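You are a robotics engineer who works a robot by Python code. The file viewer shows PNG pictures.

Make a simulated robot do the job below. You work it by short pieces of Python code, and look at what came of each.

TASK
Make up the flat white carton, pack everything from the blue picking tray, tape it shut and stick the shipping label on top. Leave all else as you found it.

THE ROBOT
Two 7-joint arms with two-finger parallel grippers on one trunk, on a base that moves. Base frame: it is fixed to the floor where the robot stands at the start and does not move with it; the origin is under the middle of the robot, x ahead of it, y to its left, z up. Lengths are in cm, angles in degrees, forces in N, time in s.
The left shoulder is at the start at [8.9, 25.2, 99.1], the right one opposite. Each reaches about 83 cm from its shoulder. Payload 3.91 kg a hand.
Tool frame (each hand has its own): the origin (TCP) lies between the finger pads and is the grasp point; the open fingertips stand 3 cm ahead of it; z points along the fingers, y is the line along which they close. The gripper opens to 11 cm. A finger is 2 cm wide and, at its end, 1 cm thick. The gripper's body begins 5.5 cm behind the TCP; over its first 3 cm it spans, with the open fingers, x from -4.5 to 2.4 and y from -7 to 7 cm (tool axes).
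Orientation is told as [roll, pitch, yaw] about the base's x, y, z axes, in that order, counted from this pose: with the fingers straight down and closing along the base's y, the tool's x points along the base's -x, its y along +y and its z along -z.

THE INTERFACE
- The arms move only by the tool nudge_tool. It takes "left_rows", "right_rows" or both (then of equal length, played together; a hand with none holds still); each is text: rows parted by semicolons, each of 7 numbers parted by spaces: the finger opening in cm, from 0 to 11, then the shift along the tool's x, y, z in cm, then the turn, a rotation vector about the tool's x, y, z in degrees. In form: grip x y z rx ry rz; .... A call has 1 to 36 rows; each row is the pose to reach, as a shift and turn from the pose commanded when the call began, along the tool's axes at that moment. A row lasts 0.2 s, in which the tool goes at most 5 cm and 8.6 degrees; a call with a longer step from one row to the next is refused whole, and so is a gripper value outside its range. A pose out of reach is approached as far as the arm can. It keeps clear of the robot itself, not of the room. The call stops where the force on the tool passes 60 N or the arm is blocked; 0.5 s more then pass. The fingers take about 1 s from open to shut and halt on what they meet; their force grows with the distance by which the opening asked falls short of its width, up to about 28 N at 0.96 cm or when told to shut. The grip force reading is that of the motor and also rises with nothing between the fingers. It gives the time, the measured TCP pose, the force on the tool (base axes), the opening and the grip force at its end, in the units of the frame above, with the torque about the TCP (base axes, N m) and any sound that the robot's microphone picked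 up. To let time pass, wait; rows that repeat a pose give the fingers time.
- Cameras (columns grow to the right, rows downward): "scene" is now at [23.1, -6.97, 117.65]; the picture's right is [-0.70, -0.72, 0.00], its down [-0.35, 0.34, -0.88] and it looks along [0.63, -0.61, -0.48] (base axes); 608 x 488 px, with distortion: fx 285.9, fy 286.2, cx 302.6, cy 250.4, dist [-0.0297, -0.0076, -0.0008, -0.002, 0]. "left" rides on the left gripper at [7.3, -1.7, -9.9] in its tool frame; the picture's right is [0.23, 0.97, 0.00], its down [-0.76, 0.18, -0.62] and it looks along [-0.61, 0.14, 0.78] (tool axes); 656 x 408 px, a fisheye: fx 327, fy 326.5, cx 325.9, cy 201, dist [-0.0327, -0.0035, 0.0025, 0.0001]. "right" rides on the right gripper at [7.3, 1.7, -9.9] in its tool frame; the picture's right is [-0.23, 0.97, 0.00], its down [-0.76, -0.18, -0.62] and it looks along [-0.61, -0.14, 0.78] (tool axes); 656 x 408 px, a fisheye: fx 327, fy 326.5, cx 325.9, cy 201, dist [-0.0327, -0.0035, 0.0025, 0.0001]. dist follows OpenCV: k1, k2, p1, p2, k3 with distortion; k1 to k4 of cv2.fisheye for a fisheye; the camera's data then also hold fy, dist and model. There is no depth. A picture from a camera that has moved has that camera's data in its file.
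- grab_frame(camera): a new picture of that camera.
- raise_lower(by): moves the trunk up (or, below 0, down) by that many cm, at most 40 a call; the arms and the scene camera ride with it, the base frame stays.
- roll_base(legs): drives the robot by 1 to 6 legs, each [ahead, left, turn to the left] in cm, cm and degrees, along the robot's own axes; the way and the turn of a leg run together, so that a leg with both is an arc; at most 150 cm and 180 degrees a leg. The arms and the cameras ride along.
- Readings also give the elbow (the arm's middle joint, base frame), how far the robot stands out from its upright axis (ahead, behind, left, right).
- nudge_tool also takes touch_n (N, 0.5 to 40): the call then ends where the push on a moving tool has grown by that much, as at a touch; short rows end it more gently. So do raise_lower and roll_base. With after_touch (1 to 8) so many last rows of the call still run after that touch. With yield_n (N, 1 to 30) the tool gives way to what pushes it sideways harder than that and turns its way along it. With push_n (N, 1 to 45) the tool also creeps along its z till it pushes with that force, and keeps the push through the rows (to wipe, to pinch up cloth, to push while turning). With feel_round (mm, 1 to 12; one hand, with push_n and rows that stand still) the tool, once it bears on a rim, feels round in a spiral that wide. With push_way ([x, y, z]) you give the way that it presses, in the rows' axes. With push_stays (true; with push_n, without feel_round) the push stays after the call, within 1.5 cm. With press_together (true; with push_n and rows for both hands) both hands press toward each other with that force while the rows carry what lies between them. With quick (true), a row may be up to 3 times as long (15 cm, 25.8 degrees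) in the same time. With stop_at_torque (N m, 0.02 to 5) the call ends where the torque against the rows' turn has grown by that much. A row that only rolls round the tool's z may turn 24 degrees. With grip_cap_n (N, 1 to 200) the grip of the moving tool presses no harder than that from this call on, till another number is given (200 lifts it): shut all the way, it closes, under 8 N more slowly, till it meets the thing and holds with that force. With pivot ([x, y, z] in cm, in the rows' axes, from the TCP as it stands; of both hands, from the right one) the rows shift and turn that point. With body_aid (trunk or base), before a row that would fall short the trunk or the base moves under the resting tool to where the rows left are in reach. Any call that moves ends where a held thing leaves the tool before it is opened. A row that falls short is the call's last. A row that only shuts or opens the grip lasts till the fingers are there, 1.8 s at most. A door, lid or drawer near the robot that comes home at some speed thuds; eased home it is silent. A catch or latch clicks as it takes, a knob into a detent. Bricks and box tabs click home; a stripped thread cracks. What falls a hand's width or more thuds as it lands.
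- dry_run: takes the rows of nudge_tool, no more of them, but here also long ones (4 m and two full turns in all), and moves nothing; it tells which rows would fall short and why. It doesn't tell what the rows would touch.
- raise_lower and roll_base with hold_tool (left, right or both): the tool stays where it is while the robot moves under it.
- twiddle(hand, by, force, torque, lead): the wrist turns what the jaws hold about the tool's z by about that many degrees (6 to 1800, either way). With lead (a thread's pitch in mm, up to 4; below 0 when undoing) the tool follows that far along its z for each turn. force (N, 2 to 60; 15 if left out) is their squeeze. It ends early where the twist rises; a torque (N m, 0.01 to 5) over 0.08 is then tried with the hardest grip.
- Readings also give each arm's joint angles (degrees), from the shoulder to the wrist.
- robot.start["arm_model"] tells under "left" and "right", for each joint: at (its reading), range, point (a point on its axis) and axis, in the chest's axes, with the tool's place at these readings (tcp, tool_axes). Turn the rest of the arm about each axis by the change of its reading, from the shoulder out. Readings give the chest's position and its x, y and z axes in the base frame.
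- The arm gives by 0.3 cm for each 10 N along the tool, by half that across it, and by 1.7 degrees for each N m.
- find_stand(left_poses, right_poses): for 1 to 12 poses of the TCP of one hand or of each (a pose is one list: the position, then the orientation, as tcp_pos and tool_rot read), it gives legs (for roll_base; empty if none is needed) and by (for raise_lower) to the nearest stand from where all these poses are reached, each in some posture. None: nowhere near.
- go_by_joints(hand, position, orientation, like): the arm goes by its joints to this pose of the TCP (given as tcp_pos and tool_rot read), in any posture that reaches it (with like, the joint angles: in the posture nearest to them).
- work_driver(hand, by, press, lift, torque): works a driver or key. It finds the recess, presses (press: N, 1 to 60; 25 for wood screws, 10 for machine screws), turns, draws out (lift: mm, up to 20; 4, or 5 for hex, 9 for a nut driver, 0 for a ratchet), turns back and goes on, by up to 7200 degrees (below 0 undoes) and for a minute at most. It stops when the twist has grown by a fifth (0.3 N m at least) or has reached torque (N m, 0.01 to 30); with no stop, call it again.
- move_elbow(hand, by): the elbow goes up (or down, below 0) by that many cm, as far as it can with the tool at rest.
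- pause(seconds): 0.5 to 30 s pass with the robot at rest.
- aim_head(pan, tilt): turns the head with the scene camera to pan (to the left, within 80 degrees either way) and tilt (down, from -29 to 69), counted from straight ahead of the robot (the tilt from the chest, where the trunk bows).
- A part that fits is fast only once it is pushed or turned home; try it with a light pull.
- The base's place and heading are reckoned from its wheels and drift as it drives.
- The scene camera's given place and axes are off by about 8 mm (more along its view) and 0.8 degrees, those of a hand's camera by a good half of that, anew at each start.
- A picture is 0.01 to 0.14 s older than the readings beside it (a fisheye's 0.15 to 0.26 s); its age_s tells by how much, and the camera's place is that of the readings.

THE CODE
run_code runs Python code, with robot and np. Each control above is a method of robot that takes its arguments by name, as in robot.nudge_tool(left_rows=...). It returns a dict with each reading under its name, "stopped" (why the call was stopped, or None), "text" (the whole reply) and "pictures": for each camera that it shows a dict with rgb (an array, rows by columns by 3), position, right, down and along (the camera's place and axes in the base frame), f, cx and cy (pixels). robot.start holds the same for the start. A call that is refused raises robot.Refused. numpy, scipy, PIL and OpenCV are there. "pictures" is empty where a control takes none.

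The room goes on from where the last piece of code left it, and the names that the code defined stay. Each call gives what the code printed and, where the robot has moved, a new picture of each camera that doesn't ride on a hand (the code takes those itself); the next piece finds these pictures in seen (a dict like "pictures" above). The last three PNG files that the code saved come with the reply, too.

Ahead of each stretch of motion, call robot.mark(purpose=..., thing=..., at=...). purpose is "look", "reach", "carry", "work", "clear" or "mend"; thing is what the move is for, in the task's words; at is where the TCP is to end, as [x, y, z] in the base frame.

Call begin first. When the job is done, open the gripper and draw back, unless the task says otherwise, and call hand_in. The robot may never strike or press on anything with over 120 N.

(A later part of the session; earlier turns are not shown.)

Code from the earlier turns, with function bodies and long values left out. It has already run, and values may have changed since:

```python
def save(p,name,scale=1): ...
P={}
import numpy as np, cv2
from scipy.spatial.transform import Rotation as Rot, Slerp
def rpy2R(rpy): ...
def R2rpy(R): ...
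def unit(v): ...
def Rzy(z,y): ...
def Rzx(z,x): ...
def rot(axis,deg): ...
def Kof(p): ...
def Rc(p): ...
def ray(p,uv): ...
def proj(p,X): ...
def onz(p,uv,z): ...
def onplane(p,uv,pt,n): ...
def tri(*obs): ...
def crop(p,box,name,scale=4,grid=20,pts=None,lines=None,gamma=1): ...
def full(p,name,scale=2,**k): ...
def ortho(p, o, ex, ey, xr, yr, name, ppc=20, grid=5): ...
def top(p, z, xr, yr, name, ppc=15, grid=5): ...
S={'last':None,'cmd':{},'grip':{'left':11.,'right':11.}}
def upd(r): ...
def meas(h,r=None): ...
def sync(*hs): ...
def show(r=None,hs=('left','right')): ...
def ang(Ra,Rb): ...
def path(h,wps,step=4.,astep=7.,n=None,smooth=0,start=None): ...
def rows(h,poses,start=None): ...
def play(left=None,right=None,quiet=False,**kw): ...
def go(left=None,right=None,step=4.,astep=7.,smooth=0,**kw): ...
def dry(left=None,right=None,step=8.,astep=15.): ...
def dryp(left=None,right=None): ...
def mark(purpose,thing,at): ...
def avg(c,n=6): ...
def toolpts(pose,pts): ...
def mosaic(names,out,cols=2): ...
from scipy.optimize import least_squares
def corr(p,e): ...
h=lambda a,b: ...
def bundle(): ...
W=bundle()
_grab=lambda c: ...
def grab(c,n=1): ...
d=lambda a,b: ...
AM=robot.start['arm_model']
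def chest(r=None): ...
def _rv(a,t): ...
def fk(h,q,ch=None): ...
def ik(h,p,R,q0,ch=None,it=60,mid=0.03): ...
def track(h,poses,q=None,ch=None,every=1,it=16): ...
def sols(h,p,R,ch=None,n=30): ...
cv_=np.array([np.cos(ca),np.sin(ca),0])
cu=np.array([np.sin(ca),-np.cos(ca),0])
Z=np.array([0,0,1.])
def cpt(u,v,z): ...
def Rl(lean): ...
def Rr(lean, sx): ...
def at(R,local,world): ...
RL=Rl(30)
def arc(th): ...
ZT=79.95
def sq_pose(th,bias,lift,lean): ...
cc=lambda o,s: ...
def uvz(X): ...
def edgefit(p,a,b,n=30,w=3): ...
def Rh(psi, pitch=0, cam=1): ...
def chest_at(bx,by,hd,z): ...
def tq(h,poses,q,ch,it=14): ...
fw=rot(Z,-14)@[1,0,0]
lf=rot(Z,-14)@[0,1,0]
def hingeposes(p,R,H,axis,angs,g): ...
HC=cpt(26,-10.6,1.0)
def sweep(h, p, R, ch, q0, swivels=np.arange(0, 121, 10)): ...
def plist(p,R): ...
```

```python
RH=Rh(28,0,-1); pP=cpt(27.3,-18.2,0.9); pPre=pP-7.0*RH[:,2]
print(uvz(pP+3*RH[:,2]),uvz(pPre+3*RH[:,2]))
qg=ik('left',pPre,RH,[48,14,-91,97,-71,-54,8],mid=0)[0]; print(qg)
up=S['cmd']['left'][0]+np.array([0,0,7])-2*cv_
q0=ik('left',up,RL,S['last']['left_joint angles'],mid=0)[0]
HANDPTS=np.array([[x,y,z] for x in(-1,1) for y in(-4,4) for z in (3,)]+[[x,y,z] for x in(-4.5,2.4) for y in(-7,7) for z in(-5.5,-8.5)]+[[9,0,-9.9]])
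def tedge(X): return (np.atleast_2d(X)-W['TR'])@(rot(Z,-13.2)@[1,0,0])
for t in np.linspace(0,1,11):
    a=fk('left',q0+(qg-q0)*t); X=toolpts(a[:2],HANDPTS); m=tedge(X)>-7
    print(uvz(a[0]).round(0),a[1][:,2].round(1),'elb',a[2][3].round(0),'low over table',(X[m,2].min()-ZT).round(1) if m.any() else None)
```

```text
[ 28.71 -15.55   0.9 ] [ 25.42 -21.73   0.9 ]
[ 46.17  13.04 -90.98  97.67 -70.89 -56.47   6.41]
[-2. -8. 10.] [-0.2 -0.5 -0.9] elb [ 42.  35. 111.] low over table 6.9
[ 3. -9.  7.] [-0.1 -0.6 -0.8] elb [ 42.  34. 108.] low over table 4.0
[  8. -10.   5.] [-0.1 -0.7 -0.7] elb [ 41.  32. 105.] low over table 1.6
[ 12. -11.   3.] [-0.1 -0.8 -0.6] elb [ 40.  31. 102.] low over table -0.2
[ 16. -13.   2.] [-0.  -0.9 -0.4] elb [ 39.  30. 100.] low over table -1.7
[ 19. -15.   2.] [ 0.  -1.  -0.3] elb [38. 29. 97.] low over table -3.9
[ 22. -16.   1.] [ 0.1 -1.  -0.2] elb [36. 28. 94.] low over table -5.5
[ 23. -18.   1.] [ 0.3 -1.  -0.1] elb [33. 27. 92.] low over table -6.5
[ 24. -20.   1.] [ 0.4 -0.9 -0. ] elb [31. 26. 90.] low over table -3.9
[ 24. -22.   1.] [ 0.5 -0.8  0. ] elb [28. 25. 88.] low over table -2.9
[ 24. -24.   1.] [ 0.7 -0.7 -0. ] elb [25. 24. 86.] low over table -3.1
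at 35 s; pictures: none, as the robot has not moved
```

```python
up=S['cmd']['left'][0]+np.array([0,0,9])-3*cv_
q0=ik('left',up,RL,S['last']['left_joint angles'],mid=0)[0]
mid_=pPre+[0,0,11]-1*cv_-4*cu
qg=ik('left',mid_,RH,[52,18,-88,110,-71,-50,8],mid=0)[0]; print(qg)
for t in np.linspace(0,1,11):
    a=fk('left',q0+(qg-q0)*t); X=toolpts(a[:2],HANDPTS); m=tedge(X)>-7
    print(uvz(a[0]).round(0),a[1][:,2].round(1),'elb',a[2][3].round(0),'low over table',(X[m,2].min()-ZT).round(1) if m.any() else None)
track('left',path('left',[(pPre,RH,5)],start=(mid_,RH)),q=qg)
```

```text
[ 48.78  20.73 -86.71 122.83 -55.97 -60.94 -13.92]
[-2. -9. 12.] [-0.2 -0.5 -0.9] elb [ 42.  36. 112.] low over table 8.9
[  4. -11.  10.] [-0.2 -0.6 -0.8] elb [ 42.  35. 109.] low over table 7.1
[  9. -13.   9.] [-0.2 -0.8 -0.6] elb [ 41.  34. 107.] low over table 6.2
[ 14. -15.   9.] [-0.2 -0.9 -0.5] elb [ 41.  33. 104.] low over table 6.2
[ 18. -17.  10.] [-0.1 -0.9 -0.3] elb [ 39.  32. 101.] low over table 5.1
[ 20. -19.  11.] [-0.  -1.  -0.1] elb [38. 32. 99.] low over table 4.2
[ 22. -20.  12.] [ 0.1 -1.  -0. ] elb [36. 31. 96.] low over table 3.9
[ 23. -21.  13.] [ 0.2 -1.   0.1] elb [35. 30. 94.] low over table 8.0
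[ 22. -23.  13.] [ 0.4 -0.9  0.1] elb [32. 30. 92.] low over table 7.1
[ 21. -24.  13.] [ 0.5 -0.8  0.1] elb [30. 29. 90.] low over table 8.9
[ 20. -25.  12.] [ 0.7 -0.7 -0. ] elb [27. 28. 88.] low over table None
0 [ 32.6 -16.5  88.2] [ 45.  19. -86. 115. -62. -57.  -9.] elb [25. 28. 87.] wr [20. -3. 88.] 
1 [ 32.5 -17.8  84.5] [ 42.  16. -85. 107. -68. -53.  -3.] elb [23. 27. 86.] wr [19. -4. 85.] 
2 [ 32.4 -19.2  80.9] [ 40.  13. -84.  98. -75. -50.   4.] elb [22. 25. 85.] wr [19. -5. 81.]
at 35 s; pictures: none, as the robot has not moved
```

```python
mark('reach','flat white carton',pP)
pr_,Rr_=S['cmd']['right']
PRr=path('right',[(pr_+1.8*cu,Rr_,5)],step=.9)
PLl=[S['cmd']['left']+(5,)]*1+path('left',[(S['cmd']['left'][0]+[0,0,2],RL,5),(up,RL,5)],smooth=1,step=3)
play(left=PLl,right=PRr,quiet=True)
r=upd(robot.go_by_joints(hand='left',position=[float(x) for x in mid_],orientation=[float(x) for x in R2rpy(RH)],like=[float(x) for x in qg])); sync('left'); show(r,('left',))
dry(left=[(pPre,RH,5),(pP,RH,5)],step=3)
```

```text
t 40.7 stopped: None
  left [32.7, -15.07, 91.93] [90.0, 0.2, -136.6] F [0.2, 0.4, 0.8] T [-0.02, -0.01, 0.0] w 5.01 g 0.0 
     q [85.9, 11.4, -121.5, 122.8, -43.3, -91.4, 11.8] elb [40.29, 20.16, 100.32]
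7 rows: every row is in reach
at 41 s; pictures: scene
```

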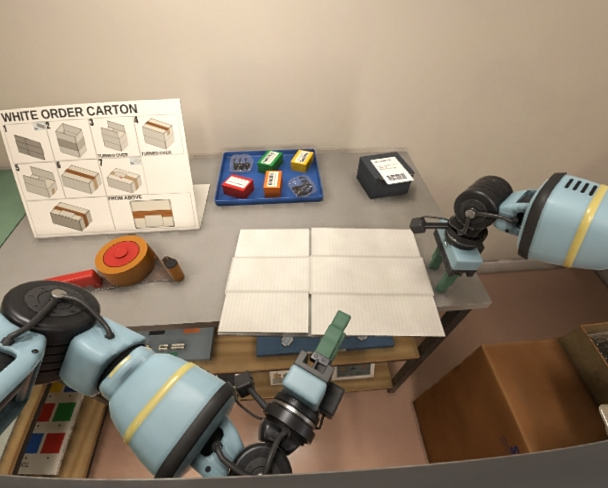

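```python
go(left=[(pPre+[0,0,2],RH,5),(pPre,RH,5)],step=3)
P['l9']=grab('left',3); P['s9']=grab('scene',3)
full(P['l9'],'a.png',2,pts=[cpt(16.8,-19.78,1.3),cpt(42.2,-19.6,1.5),cpt(24.5,-19.7,.3),cpt(16.05,-19.32,1.3)])
```

```text
t 42.1 stopped: None
  left [32.42, -19.48, 80.71] [90.1, -0.4, -136.7] F [-0.2, -0.4, -0.1] T [-0.01, 0.0, 0.01] w 5.01 g 0.1 
     q [75.7, 2.8, -125.7, 97.1, -49.0, -85.4, 24.4] elb [35.84, 16.02, 95.24]
  > left joints allow a turn about the tool's z of: [210.0, -170.0]
at 42 s; pictures: scene, a.png
```

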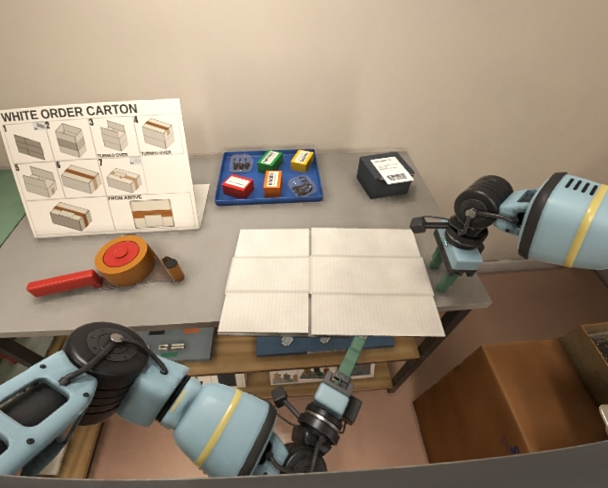

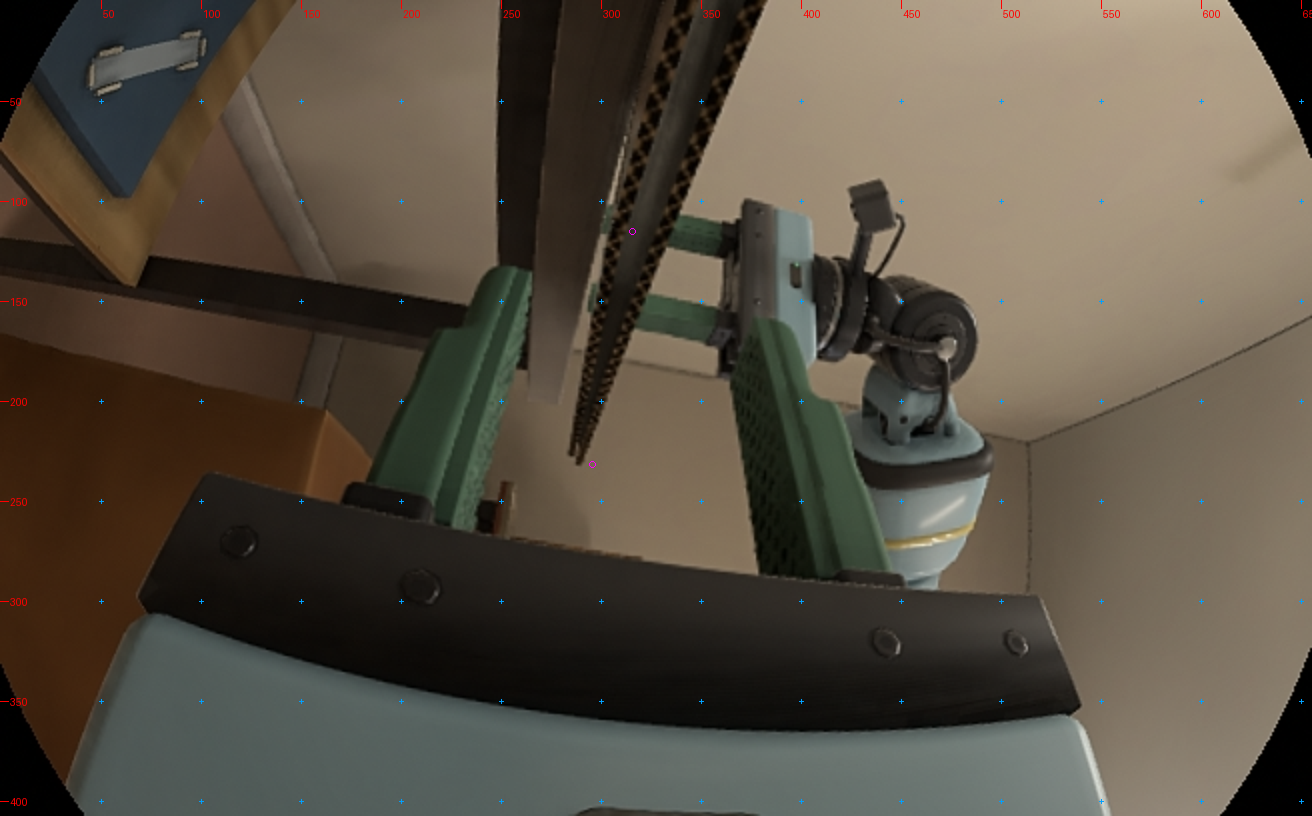

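```python
ortho(P['l9'],cpt(0,-19.7,0),cu,-Z,(16,44),(-3,3),'a.png',50,grid=1)
crop(P['l9'],(260,0,400,240),'b.png',5,gamma=.6)
top(P['s9'],80.8,(25,75),(-50,10),'c.png',20)
```

```text
at 42 s; pictures: a.png, b.png, c.png
```

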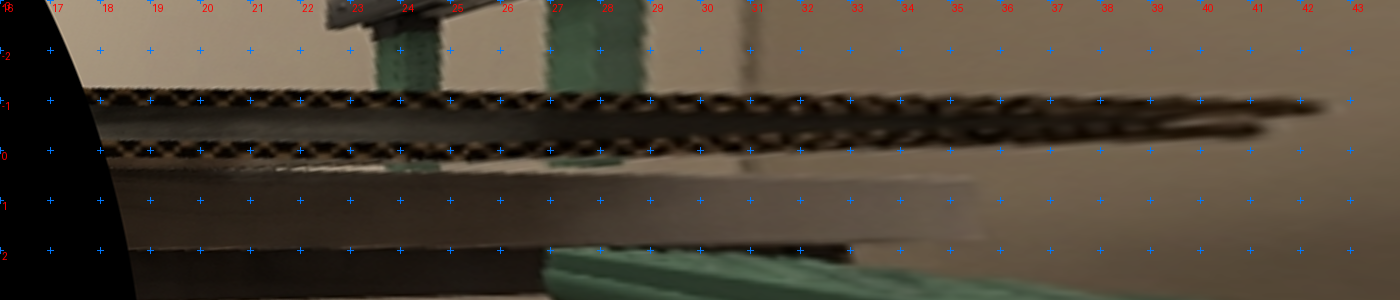

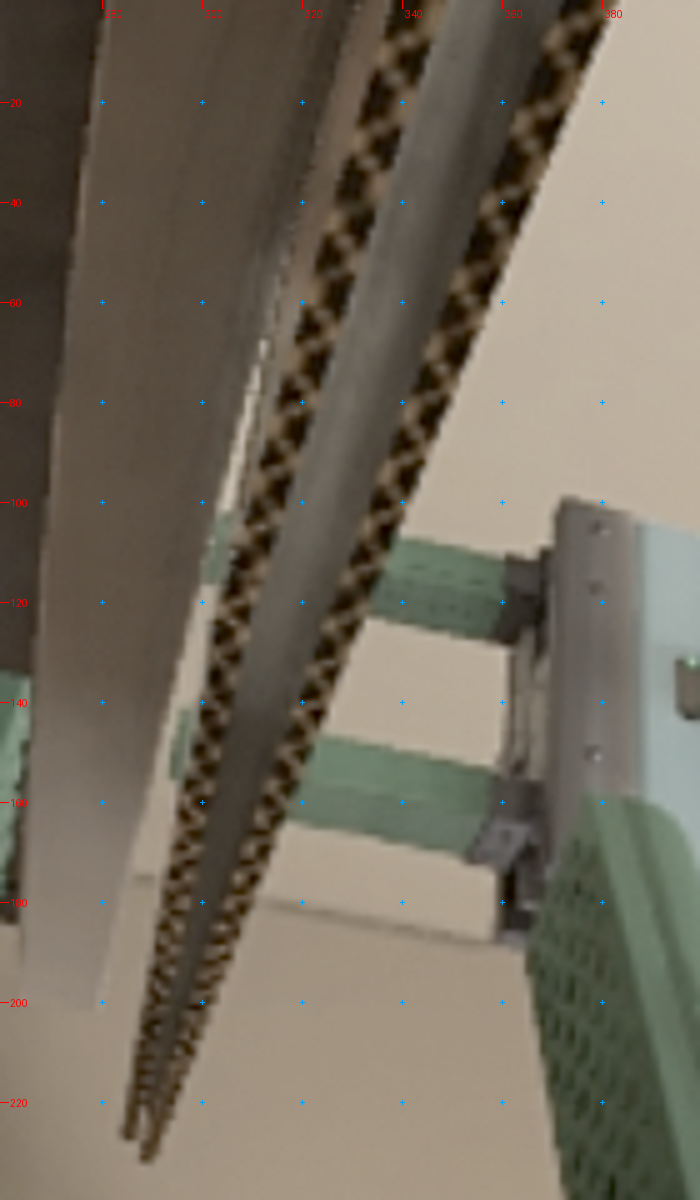

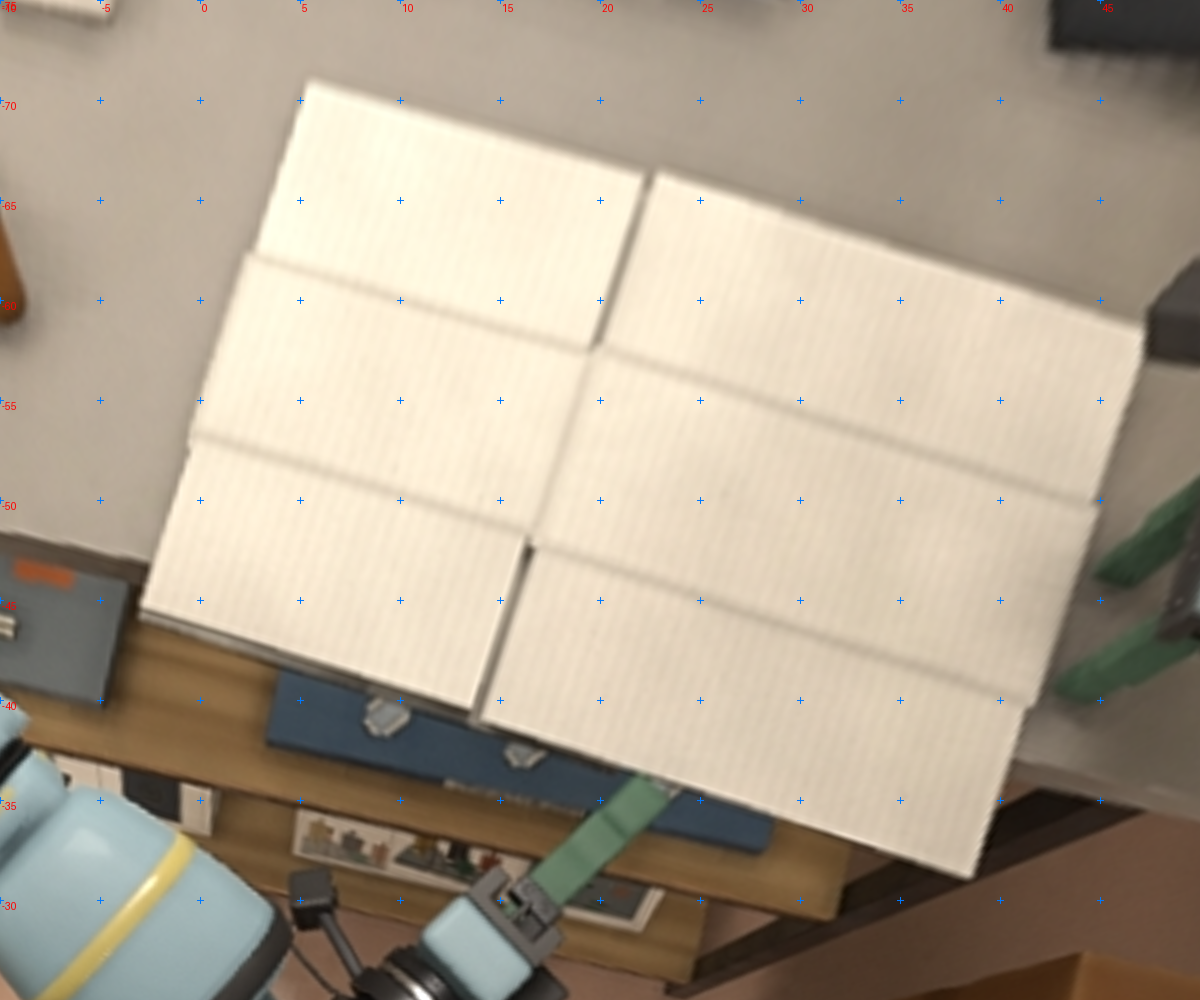

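```python
pP=cpt(27.7,-18.3,0.6)
mark('reach','flat white carton',pP)
r=go(left=[(pP-1*RH[:,2],RH,2.6),(pP,RH,2.2),(pP,RH,0.35)],step=2.5,quiet=True)
r=play(left=[(pP,RH,0.35)]*2)
HC=cpt(26,-10.5,.5)
ps=hingeposes(pP,RH,HC,cu,np.arange(-5,-31,-5),0.35)
mark('work','flat white carton',ps[-1][0])
r=play(left=ps+ps[-1:]*2)
P['l10']=grab('left',2); P['s10']=grab('scene',2); full(P['l10'],'a.png',2,gamma=.7); crop(P['s10'],(200,200,470,400),'c.png',4.5)
```

```text
t 44.4 stopped: None
  left [37.04, -24.83, 80.54] [90.0, 0.0, -136.6] F [-0.2, 0.2, 2.3] T [-0.03, -0.12, 0.0] w 1.19 g 22.5 
     q [77.5, -2.5, -121.6, 84.7, -45.0, -76.3, 27.9] elb [35.8, 13.02, 96.16]
  > left_mean force: [-0.94, 0.17, 2.97]
  > right_mean force: [-0.23, 0.17, -0.05]
  > left joints allow a turn about the tool's z of: [110.0, -160.0]
!! off left [-0.18 -0.16  0.38] 2.6646235477789624
t 46.2 stopped: None
  left [37.81, -25.16, 84.82] [65.7, -13.2, -133.9] F [-0.4, -0.2, 5.1] T [-0.69, -1.29, 0.05] w 1.76 g 28.4 
     q [85.3, 3.4, -108.8, 101.1, -11.5, -67.1, 18.3] elb [39.31, 15.22, 100.57]
  > left_mean force: [-1.02, -0.15, 4.71]
  > right_mean force: [0.38, -0.27, -0.28]
  > left joints allow a turn about the tool's z of: [90.0, -170.0]
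at 46 s; pictures: scene, a.png, c.png
```

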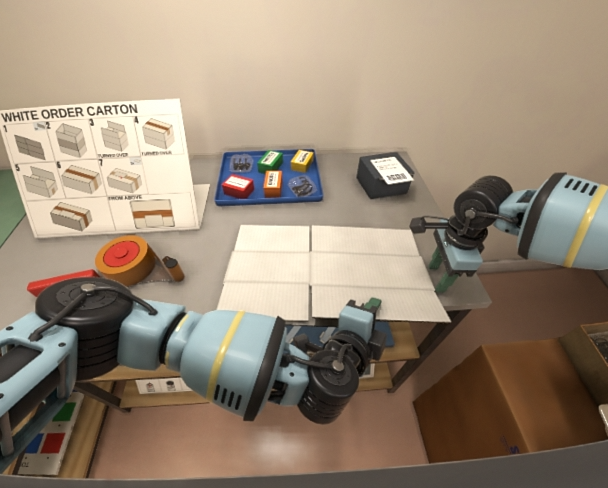

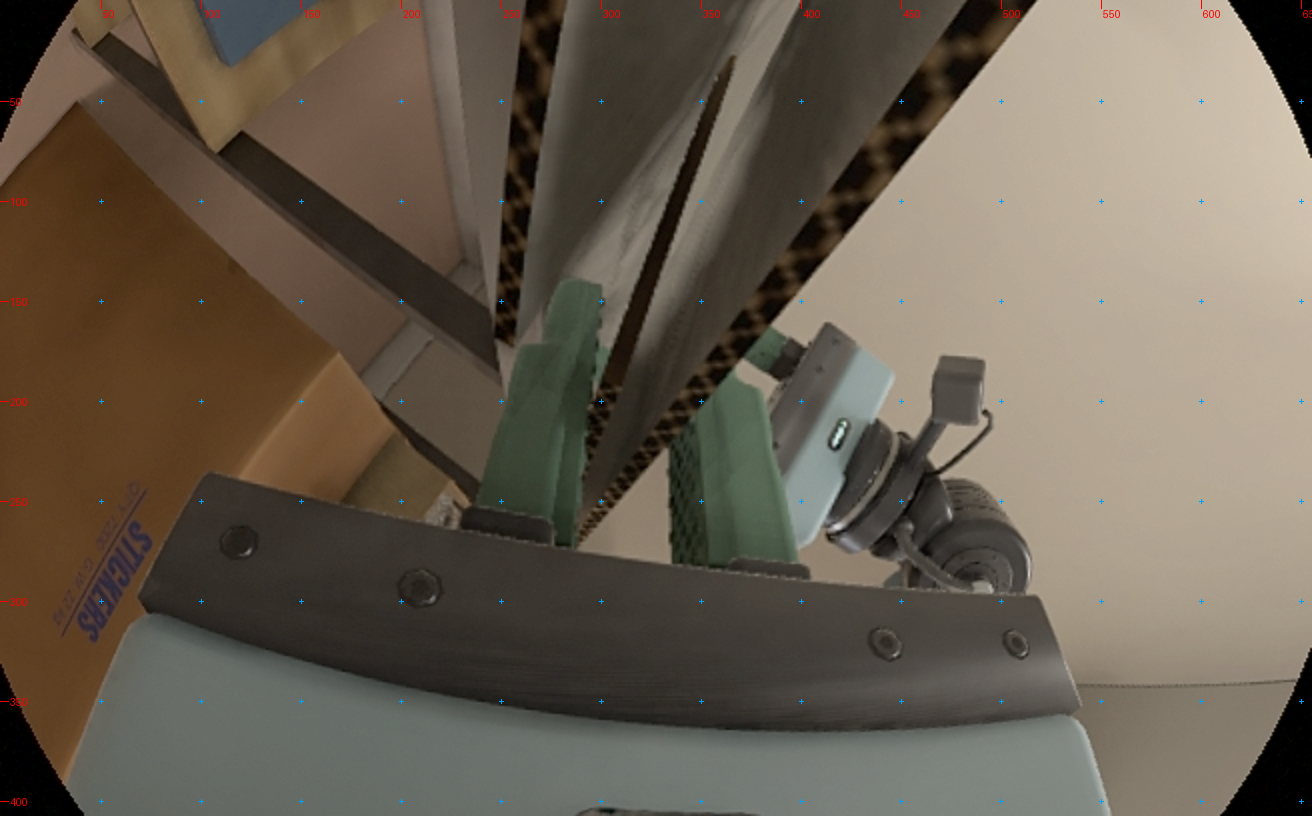

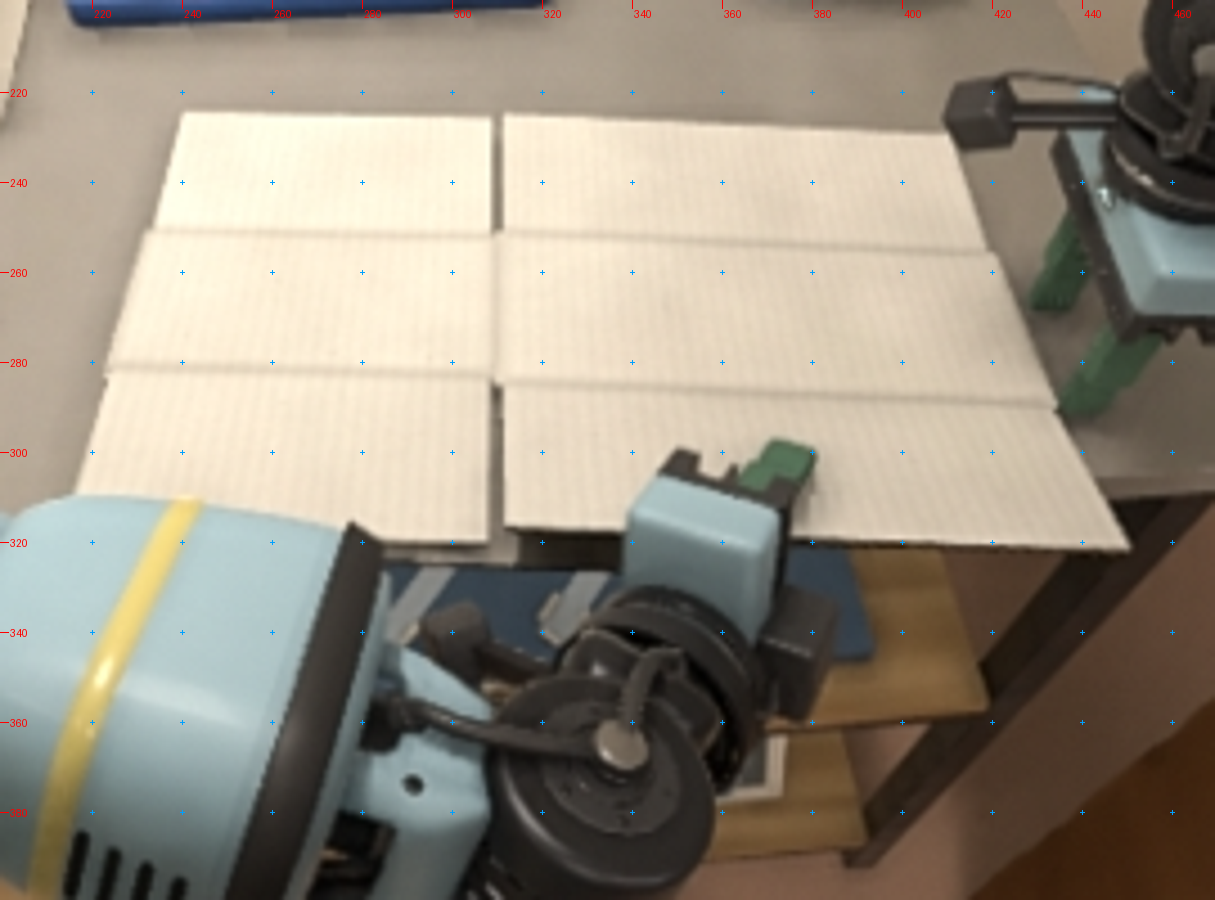

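```python
f=cc((200,200),4.5); s=P['s10']; l=P['l10']
# C flap near edge: line from the scene ray at u=16.8 and the hand camera's plane
def plane2(p,a,b):
    o,d1=ray(p,a); _,d2=ray(p,b); return o,unit(np.cross(d1,d2))
o,n=plane2(l,h(1036,0),h(590,535)); Ct=onplane(s,f(505,524),o,n); print('C tip top',uvz(Ct), uvz(onplane(s,f(1131,549),o,n)))
o,n=plane2(l,h(560,0),h(515,345)); print('A tip top',uvz(onplane(s,f(500,562),o,n)))
for nme,px,u in (('far',f(503,114),16.7),('crease far',f(500,233),16.4),('crease near',f(503,384),16.7)):
    print(nme,[uvz(onz(s,px,ZT+z)).round(1) for z in (1,2,3,4)])
print('RCN',uvz(onplane(s,f(1059,407),cpt(42.6,0,0),cu)),'RCF',uvz(onplane(s,f(994,252),cpt(42.6,0,0),cu)),'NR',uvz(onplane(s,f(1131,549),cpt(42.3,0,0),cu)))
print('LCN',uvz(onplane(s,f(104,371),cpt(-1.7,0,0),cu)),'LCF',uvz(onplane(s,f(147,231),cpt(-1.7,0,0),cu)),'FL',uvz(onplane(s,f(183,113),cpt(-1.45,0,0),cu)))
print(uvz(meas('left')[0]))
```

```text
C tip top [ 16.96 -18.57   5.87] [ 42.5  -18.54   4.98]
A tip top [ 16.84 -18.81   2.99]
far [array([16.7,  9.8,  1. ]), array([16.7,  8.8,  2. ]), array([16.7,  7.7,  3. ]), array([16.6,  6.7,  4. ])]
crease far [array([16.6,  0.9,  1. ]), array([16.6,  0. ,  2. ]), array([16.6, -0.9,  3. ]), array([16.6, -1.7,  4. ])]
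crease near [array([16.9, -8.6,  1. ]), array([16.9, -9.3,  2. ]), array([ 16.9, -10. ,   3. ]), array([ 16.8, -10.6,   4. ])]
RCN [ 42.6  -10.19   2.61] RCF [42.6   0.46  0.97] NR [ 42.3  -18.72   5.33]
LCN [-1.7  -9.72  2.76] LCF [-1.7  -0.23  1.68] FL [-1.45  8.86  1.35]
[ 27.91 -17.32   4.87]
at 46 s; pictures: none, as the robot has not moved
```

```python
RD=rot(cu,-15)@Rr(0,-1); print(RD[:,2]@cv_)
pd=at(RD,[0,0,3],cpt(29.5,-7.6,1.1))
pr_,Rr_=S['cmd']['right']
wr=[(pr_+[0,0,4.5]+.5*cu,Rr_,4),(pd+[0,0,5]+5*cu,RD,0.5),(pd+[0,0,3.2],RD,0)]
track('right',path('right',wr,smooth=1),every=3); dry(right=wr)
```

```text
-0.2588190451025207
0 [ 43.4 -44.5  86.4] [103.  52. -96.  90. -96.  77. -46.] elb [ 15. -55. 113.] wr [ 43. -44. 105.] 
3 [ 45.3 -36.3  88.6] [106.  38. -96.  81. -85.  88. -43.] elb [ 22. -50. 113.] wr [ 49. -38. 107.] 
5 [ 47.3 -30.   87.1] [105.  28. -97.  75. -82.  87. -39.] elb [ 25. -46. 112.] wr [ 52. -32. 106.] 
4 rows: every row is in reach
at 46 s; pictures: scene
```

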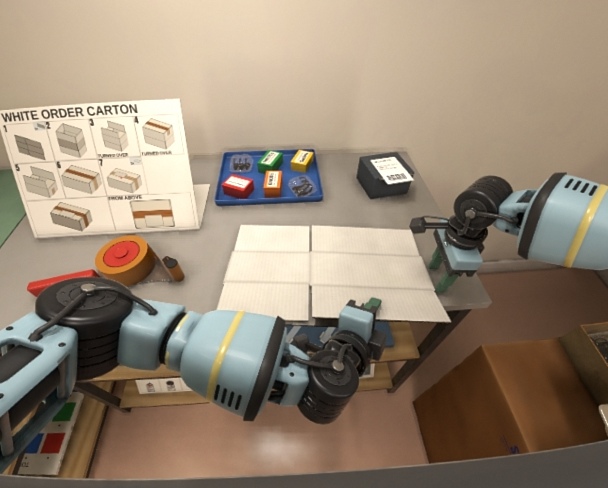

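```python
mark('work','flat white carton',pd)
go(right=wr,smooth=1,step=3,quiet=True)
r=go(right=[(pd,RD,0)],step=.5,touch_n=28); show(r,('left',))
P['l11']=grab('left',2); P['s11']=grab('scene',2); P['r11']=grab('right',2); full(P['l11'],'a.png',2,gamma=.7); full(P['r11'],'b.png',2); crop(P['s11'],(200,200,470,400),'c.png',4.5)
```

```text
!! off right [ 0.19 -0.03  0.99] 0.33158346142614953
t 49.8 stopped: None
  right [47.45, -30.04, 84.94] [-15.1, 0.3, -108.7] F [-8.0, -1.6, 23.2] T [0.16, 0.21, 0.04] w 0.0 g 19.6 
     q [102.3, 27.2, -96.2, 72.5, -84.2, 85.9, -40.6] elb [25.6, -45.38, 110.62]
  > right joints allow a turn about the tool's z of: [210.0, -130.0]
t 49.8 stopped: None
  left [37.8, -25.02, 84.32] [65.1, -13.1, -134.0] F [3.4, -1.5, -4.8] T [-0.67, -1.21, -0.12] w 1.76 g 28.0 
     q [85.1, 3.4, -108.9, 100.4, -11.2, -66.3, 18.4] elb [39.24, 15.26, 100.5]
  > right joints allow a turn about the tool's z of: [210.0, -130.0]
at 50 s; pictures: scene, a.png, b.png, c.png
```

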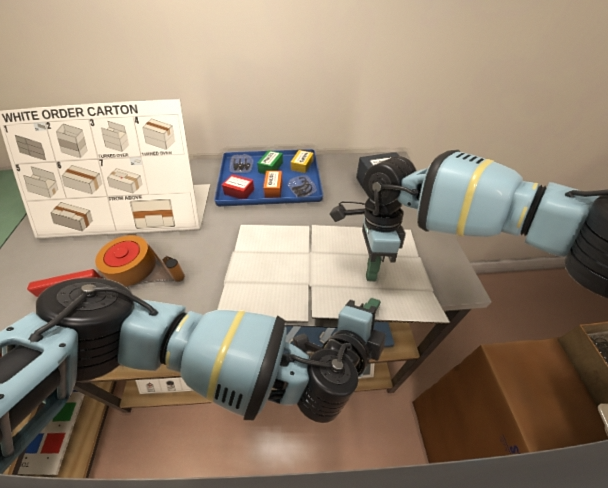

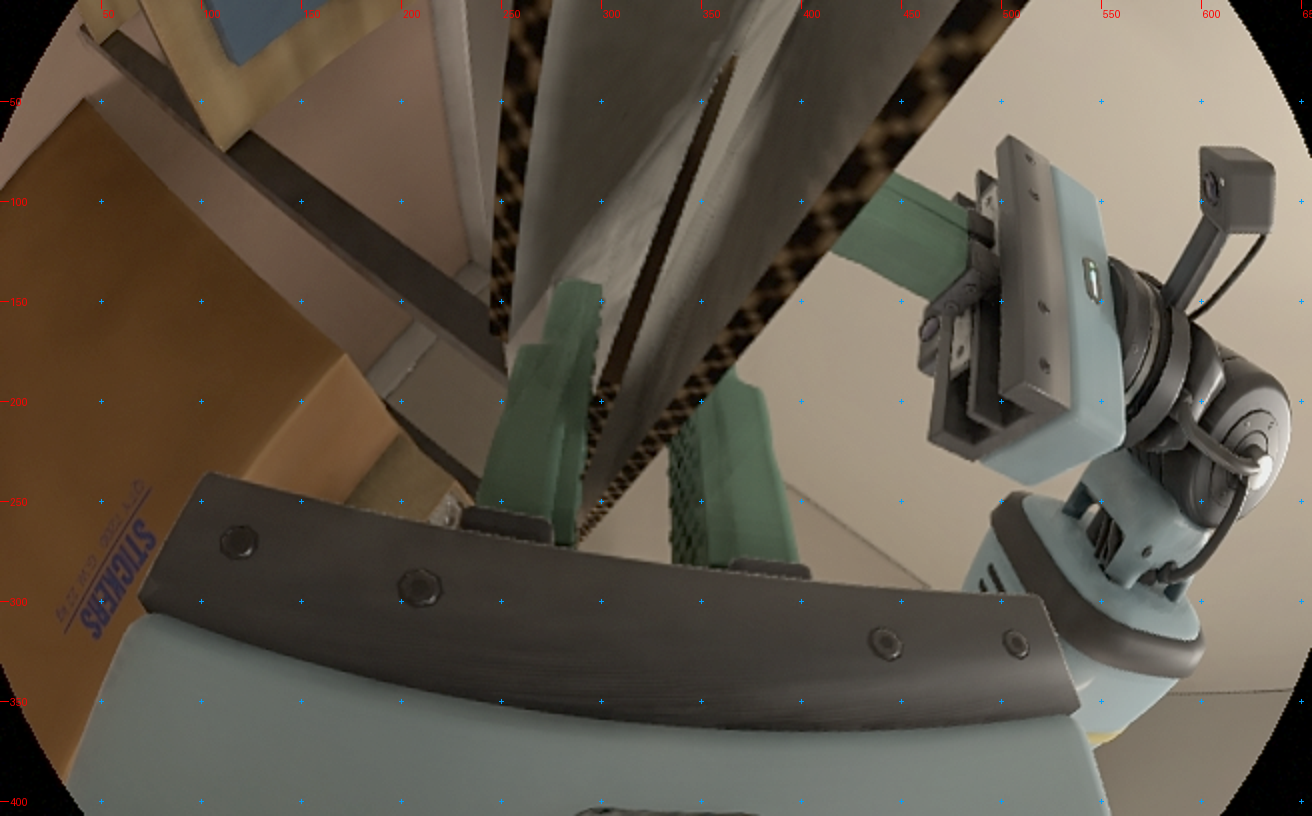

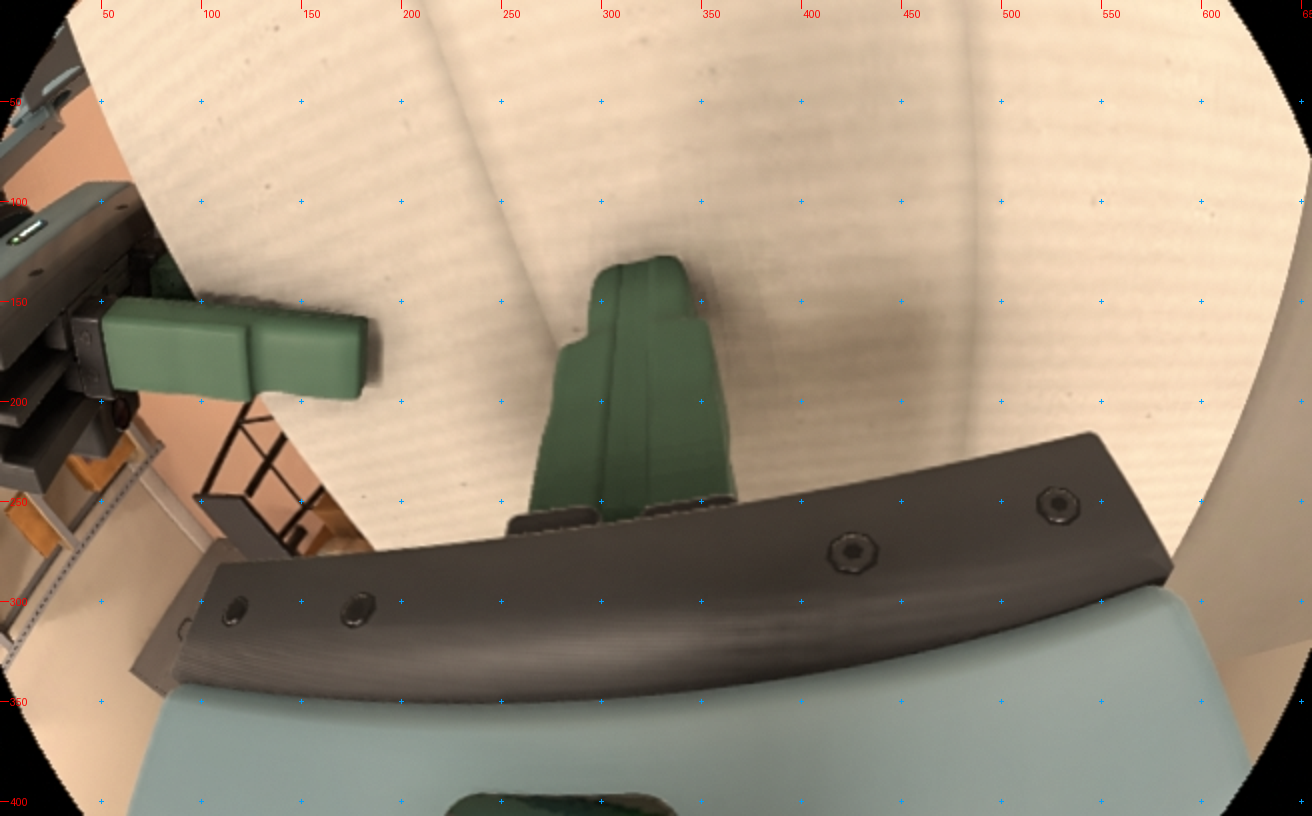

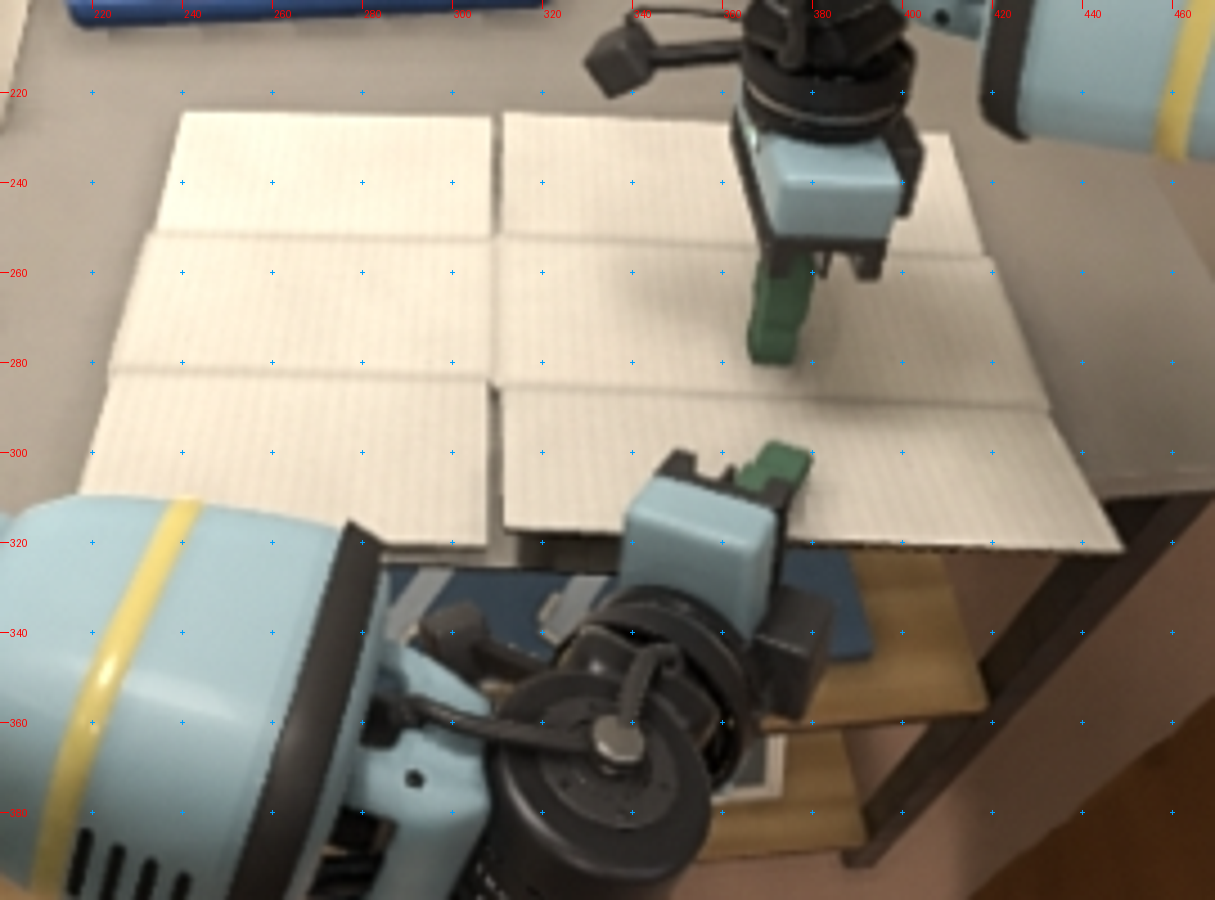

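```python
def wrench(h,r=None):
    r=r or S['last']; F=np.array(r.get(h+'_mean force',r[h+'_force'])); T=np.array(r[h+'_wrist_torque']); return F,T
def mom(h,pt,axis):
    F,T=wrench(h); return float((T+np.cross((meas(h)[0]-pt)/100,F))@axis)
ps=hingeposes(pP,RH,HC,cu,np.arange(-32.5,-43,-2.5),0.35)
mark('work','flat white carton',ps[-1][0])
prs=path('right',[(pd-[0,0,.9],RD,0)],n=len(ps))
r=play(left=ps+ps[-1:]*2,right=prs)
print('M',mom('left',cpt(26,-10.3,1.0),cu),uvz(meas('left')[0]),uvz(toolpts(meas('right'),[[0,0,3]])[0]))
P['l12']=grab('left',2); P['s12']=grab('scene',2); full(P['l12'],'a.png',2,gamma=.7); crop(P['s12'],(200,200,470,400),'c.png',4.5)
```

```text
!! off left [-0.62  0.22 -0.47] 1.702554400791659
!! off right [ 0.39 -0.04  2.24] 0.9120459393370915
t 51.2 stopped: None
  left [38.34, -25.1, 85.32] [52.8, -18.4, -130.8] F [-5.9, 6.8, -16.3] T [-0.53, -1.05, 0.1] w 2.46 g 27.9 
     q [89.4, 4.5, -104.4, 101.8, 7.5, -62.1, 14.7] elb [40.52, 15.64, 102.69]
  right [47.65, -30.05, 85.29] [-14.5, 0.7, -108.9] F [-4.5, -4.0, 44.2] T [0.21, 0.19, 0.02] w 0.0 g 19.5 
     q [102.4, 27.2, -95.7, 72.1, -84.2, 85.8, -41.0] elb [25.71, -45.2, 110.97]
  > left_mean force: [-5.46, 5.98, -16.14]
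  > right_mean force: [-4.58, -4.34, 44.32]
  > left joints allow a turn about the tool's z of: [100.0, -160.0]
  > right joints allow a turn about the tool's z of: [210.0, -130.0]
M 2.5294452824035742 [ 27.69 -16.84   5.37] [29.37 -7.19  2.44]
at 51 s; pictures: scene, a.png, c.png
```

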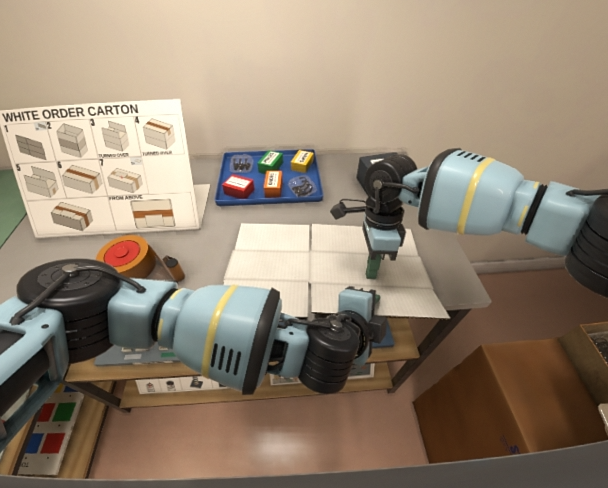

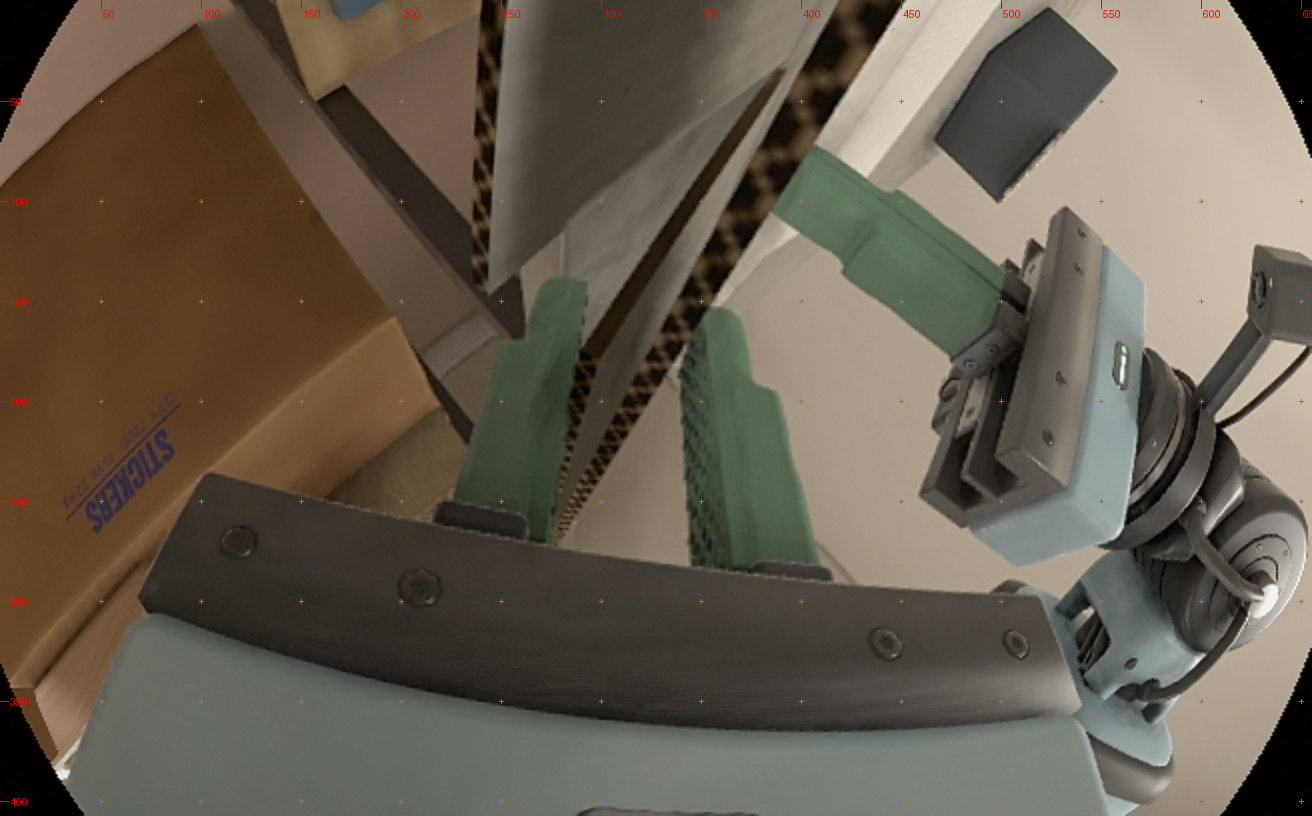

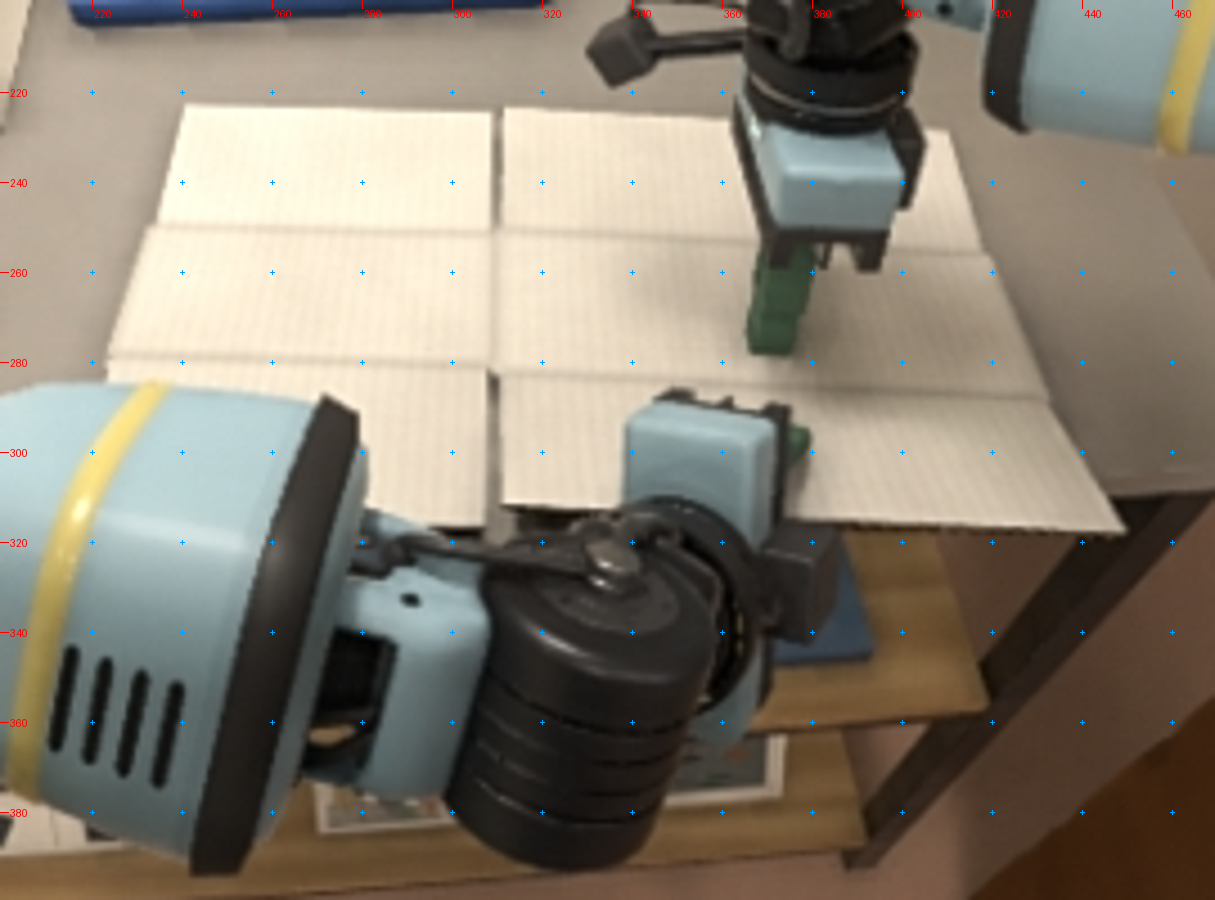

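```python
f=cc((200,200),4.5); s=P['s12']; l=P['l12']
o,n=plane2(l,h(892,0),h(556,540)); print('C tip top',uvz(onplane(s,f(502,503),o,n)), uvz(onplane(s,f(1127,532),o,n)))
for nme,px in (('RCN',f(1051,397)),('RCF',f(991,254)),('NR',f(1127,532))): print(nme,uvz(onplane(s,px,cpt(42.6 if nme!='NR' else 42.3,0,0),cu)))
print('LCN',uvz(onplane(s,f(107,358),cpt(-1.7,0,0),cu)),'LCF',uvz(onplane(s,f(149,225),cpt(-1.7,0,0),cu)),'FL',uvz(onplane(s,f(186,104),cpt(-1.45,0,0),cu)))
ortho(l,cpt(24.7,0,0),cv_,-Z,(-22,-4),(-9,1),'a.png',60,grid=1)
ortho(P['l10'],cpt(24.7,0,0),cv_,-Z,(-22,-4),(-9,1),'b.png',60,grid=1)
ortho(l,cpt(0,-18.3,0),cu,-Z,(14,44),(-9,1),'c.png',45,grid=1)
```

```text
C tip top [ 16.8  -18.     6.28] [ 42.49 -17.99   5.13]
RCN [42.6  -9.48  2.21]
RCF [42.6   0.51  0.66]
NR [ 42.3  -18.16   5.46]
LCN [-1.7  -9.2   2.91] LCF [-1.7   0.06  1.73] FL [-1.45  9.53  1.38]
at 51 s; pictures: a.png, b.png, c.png
```

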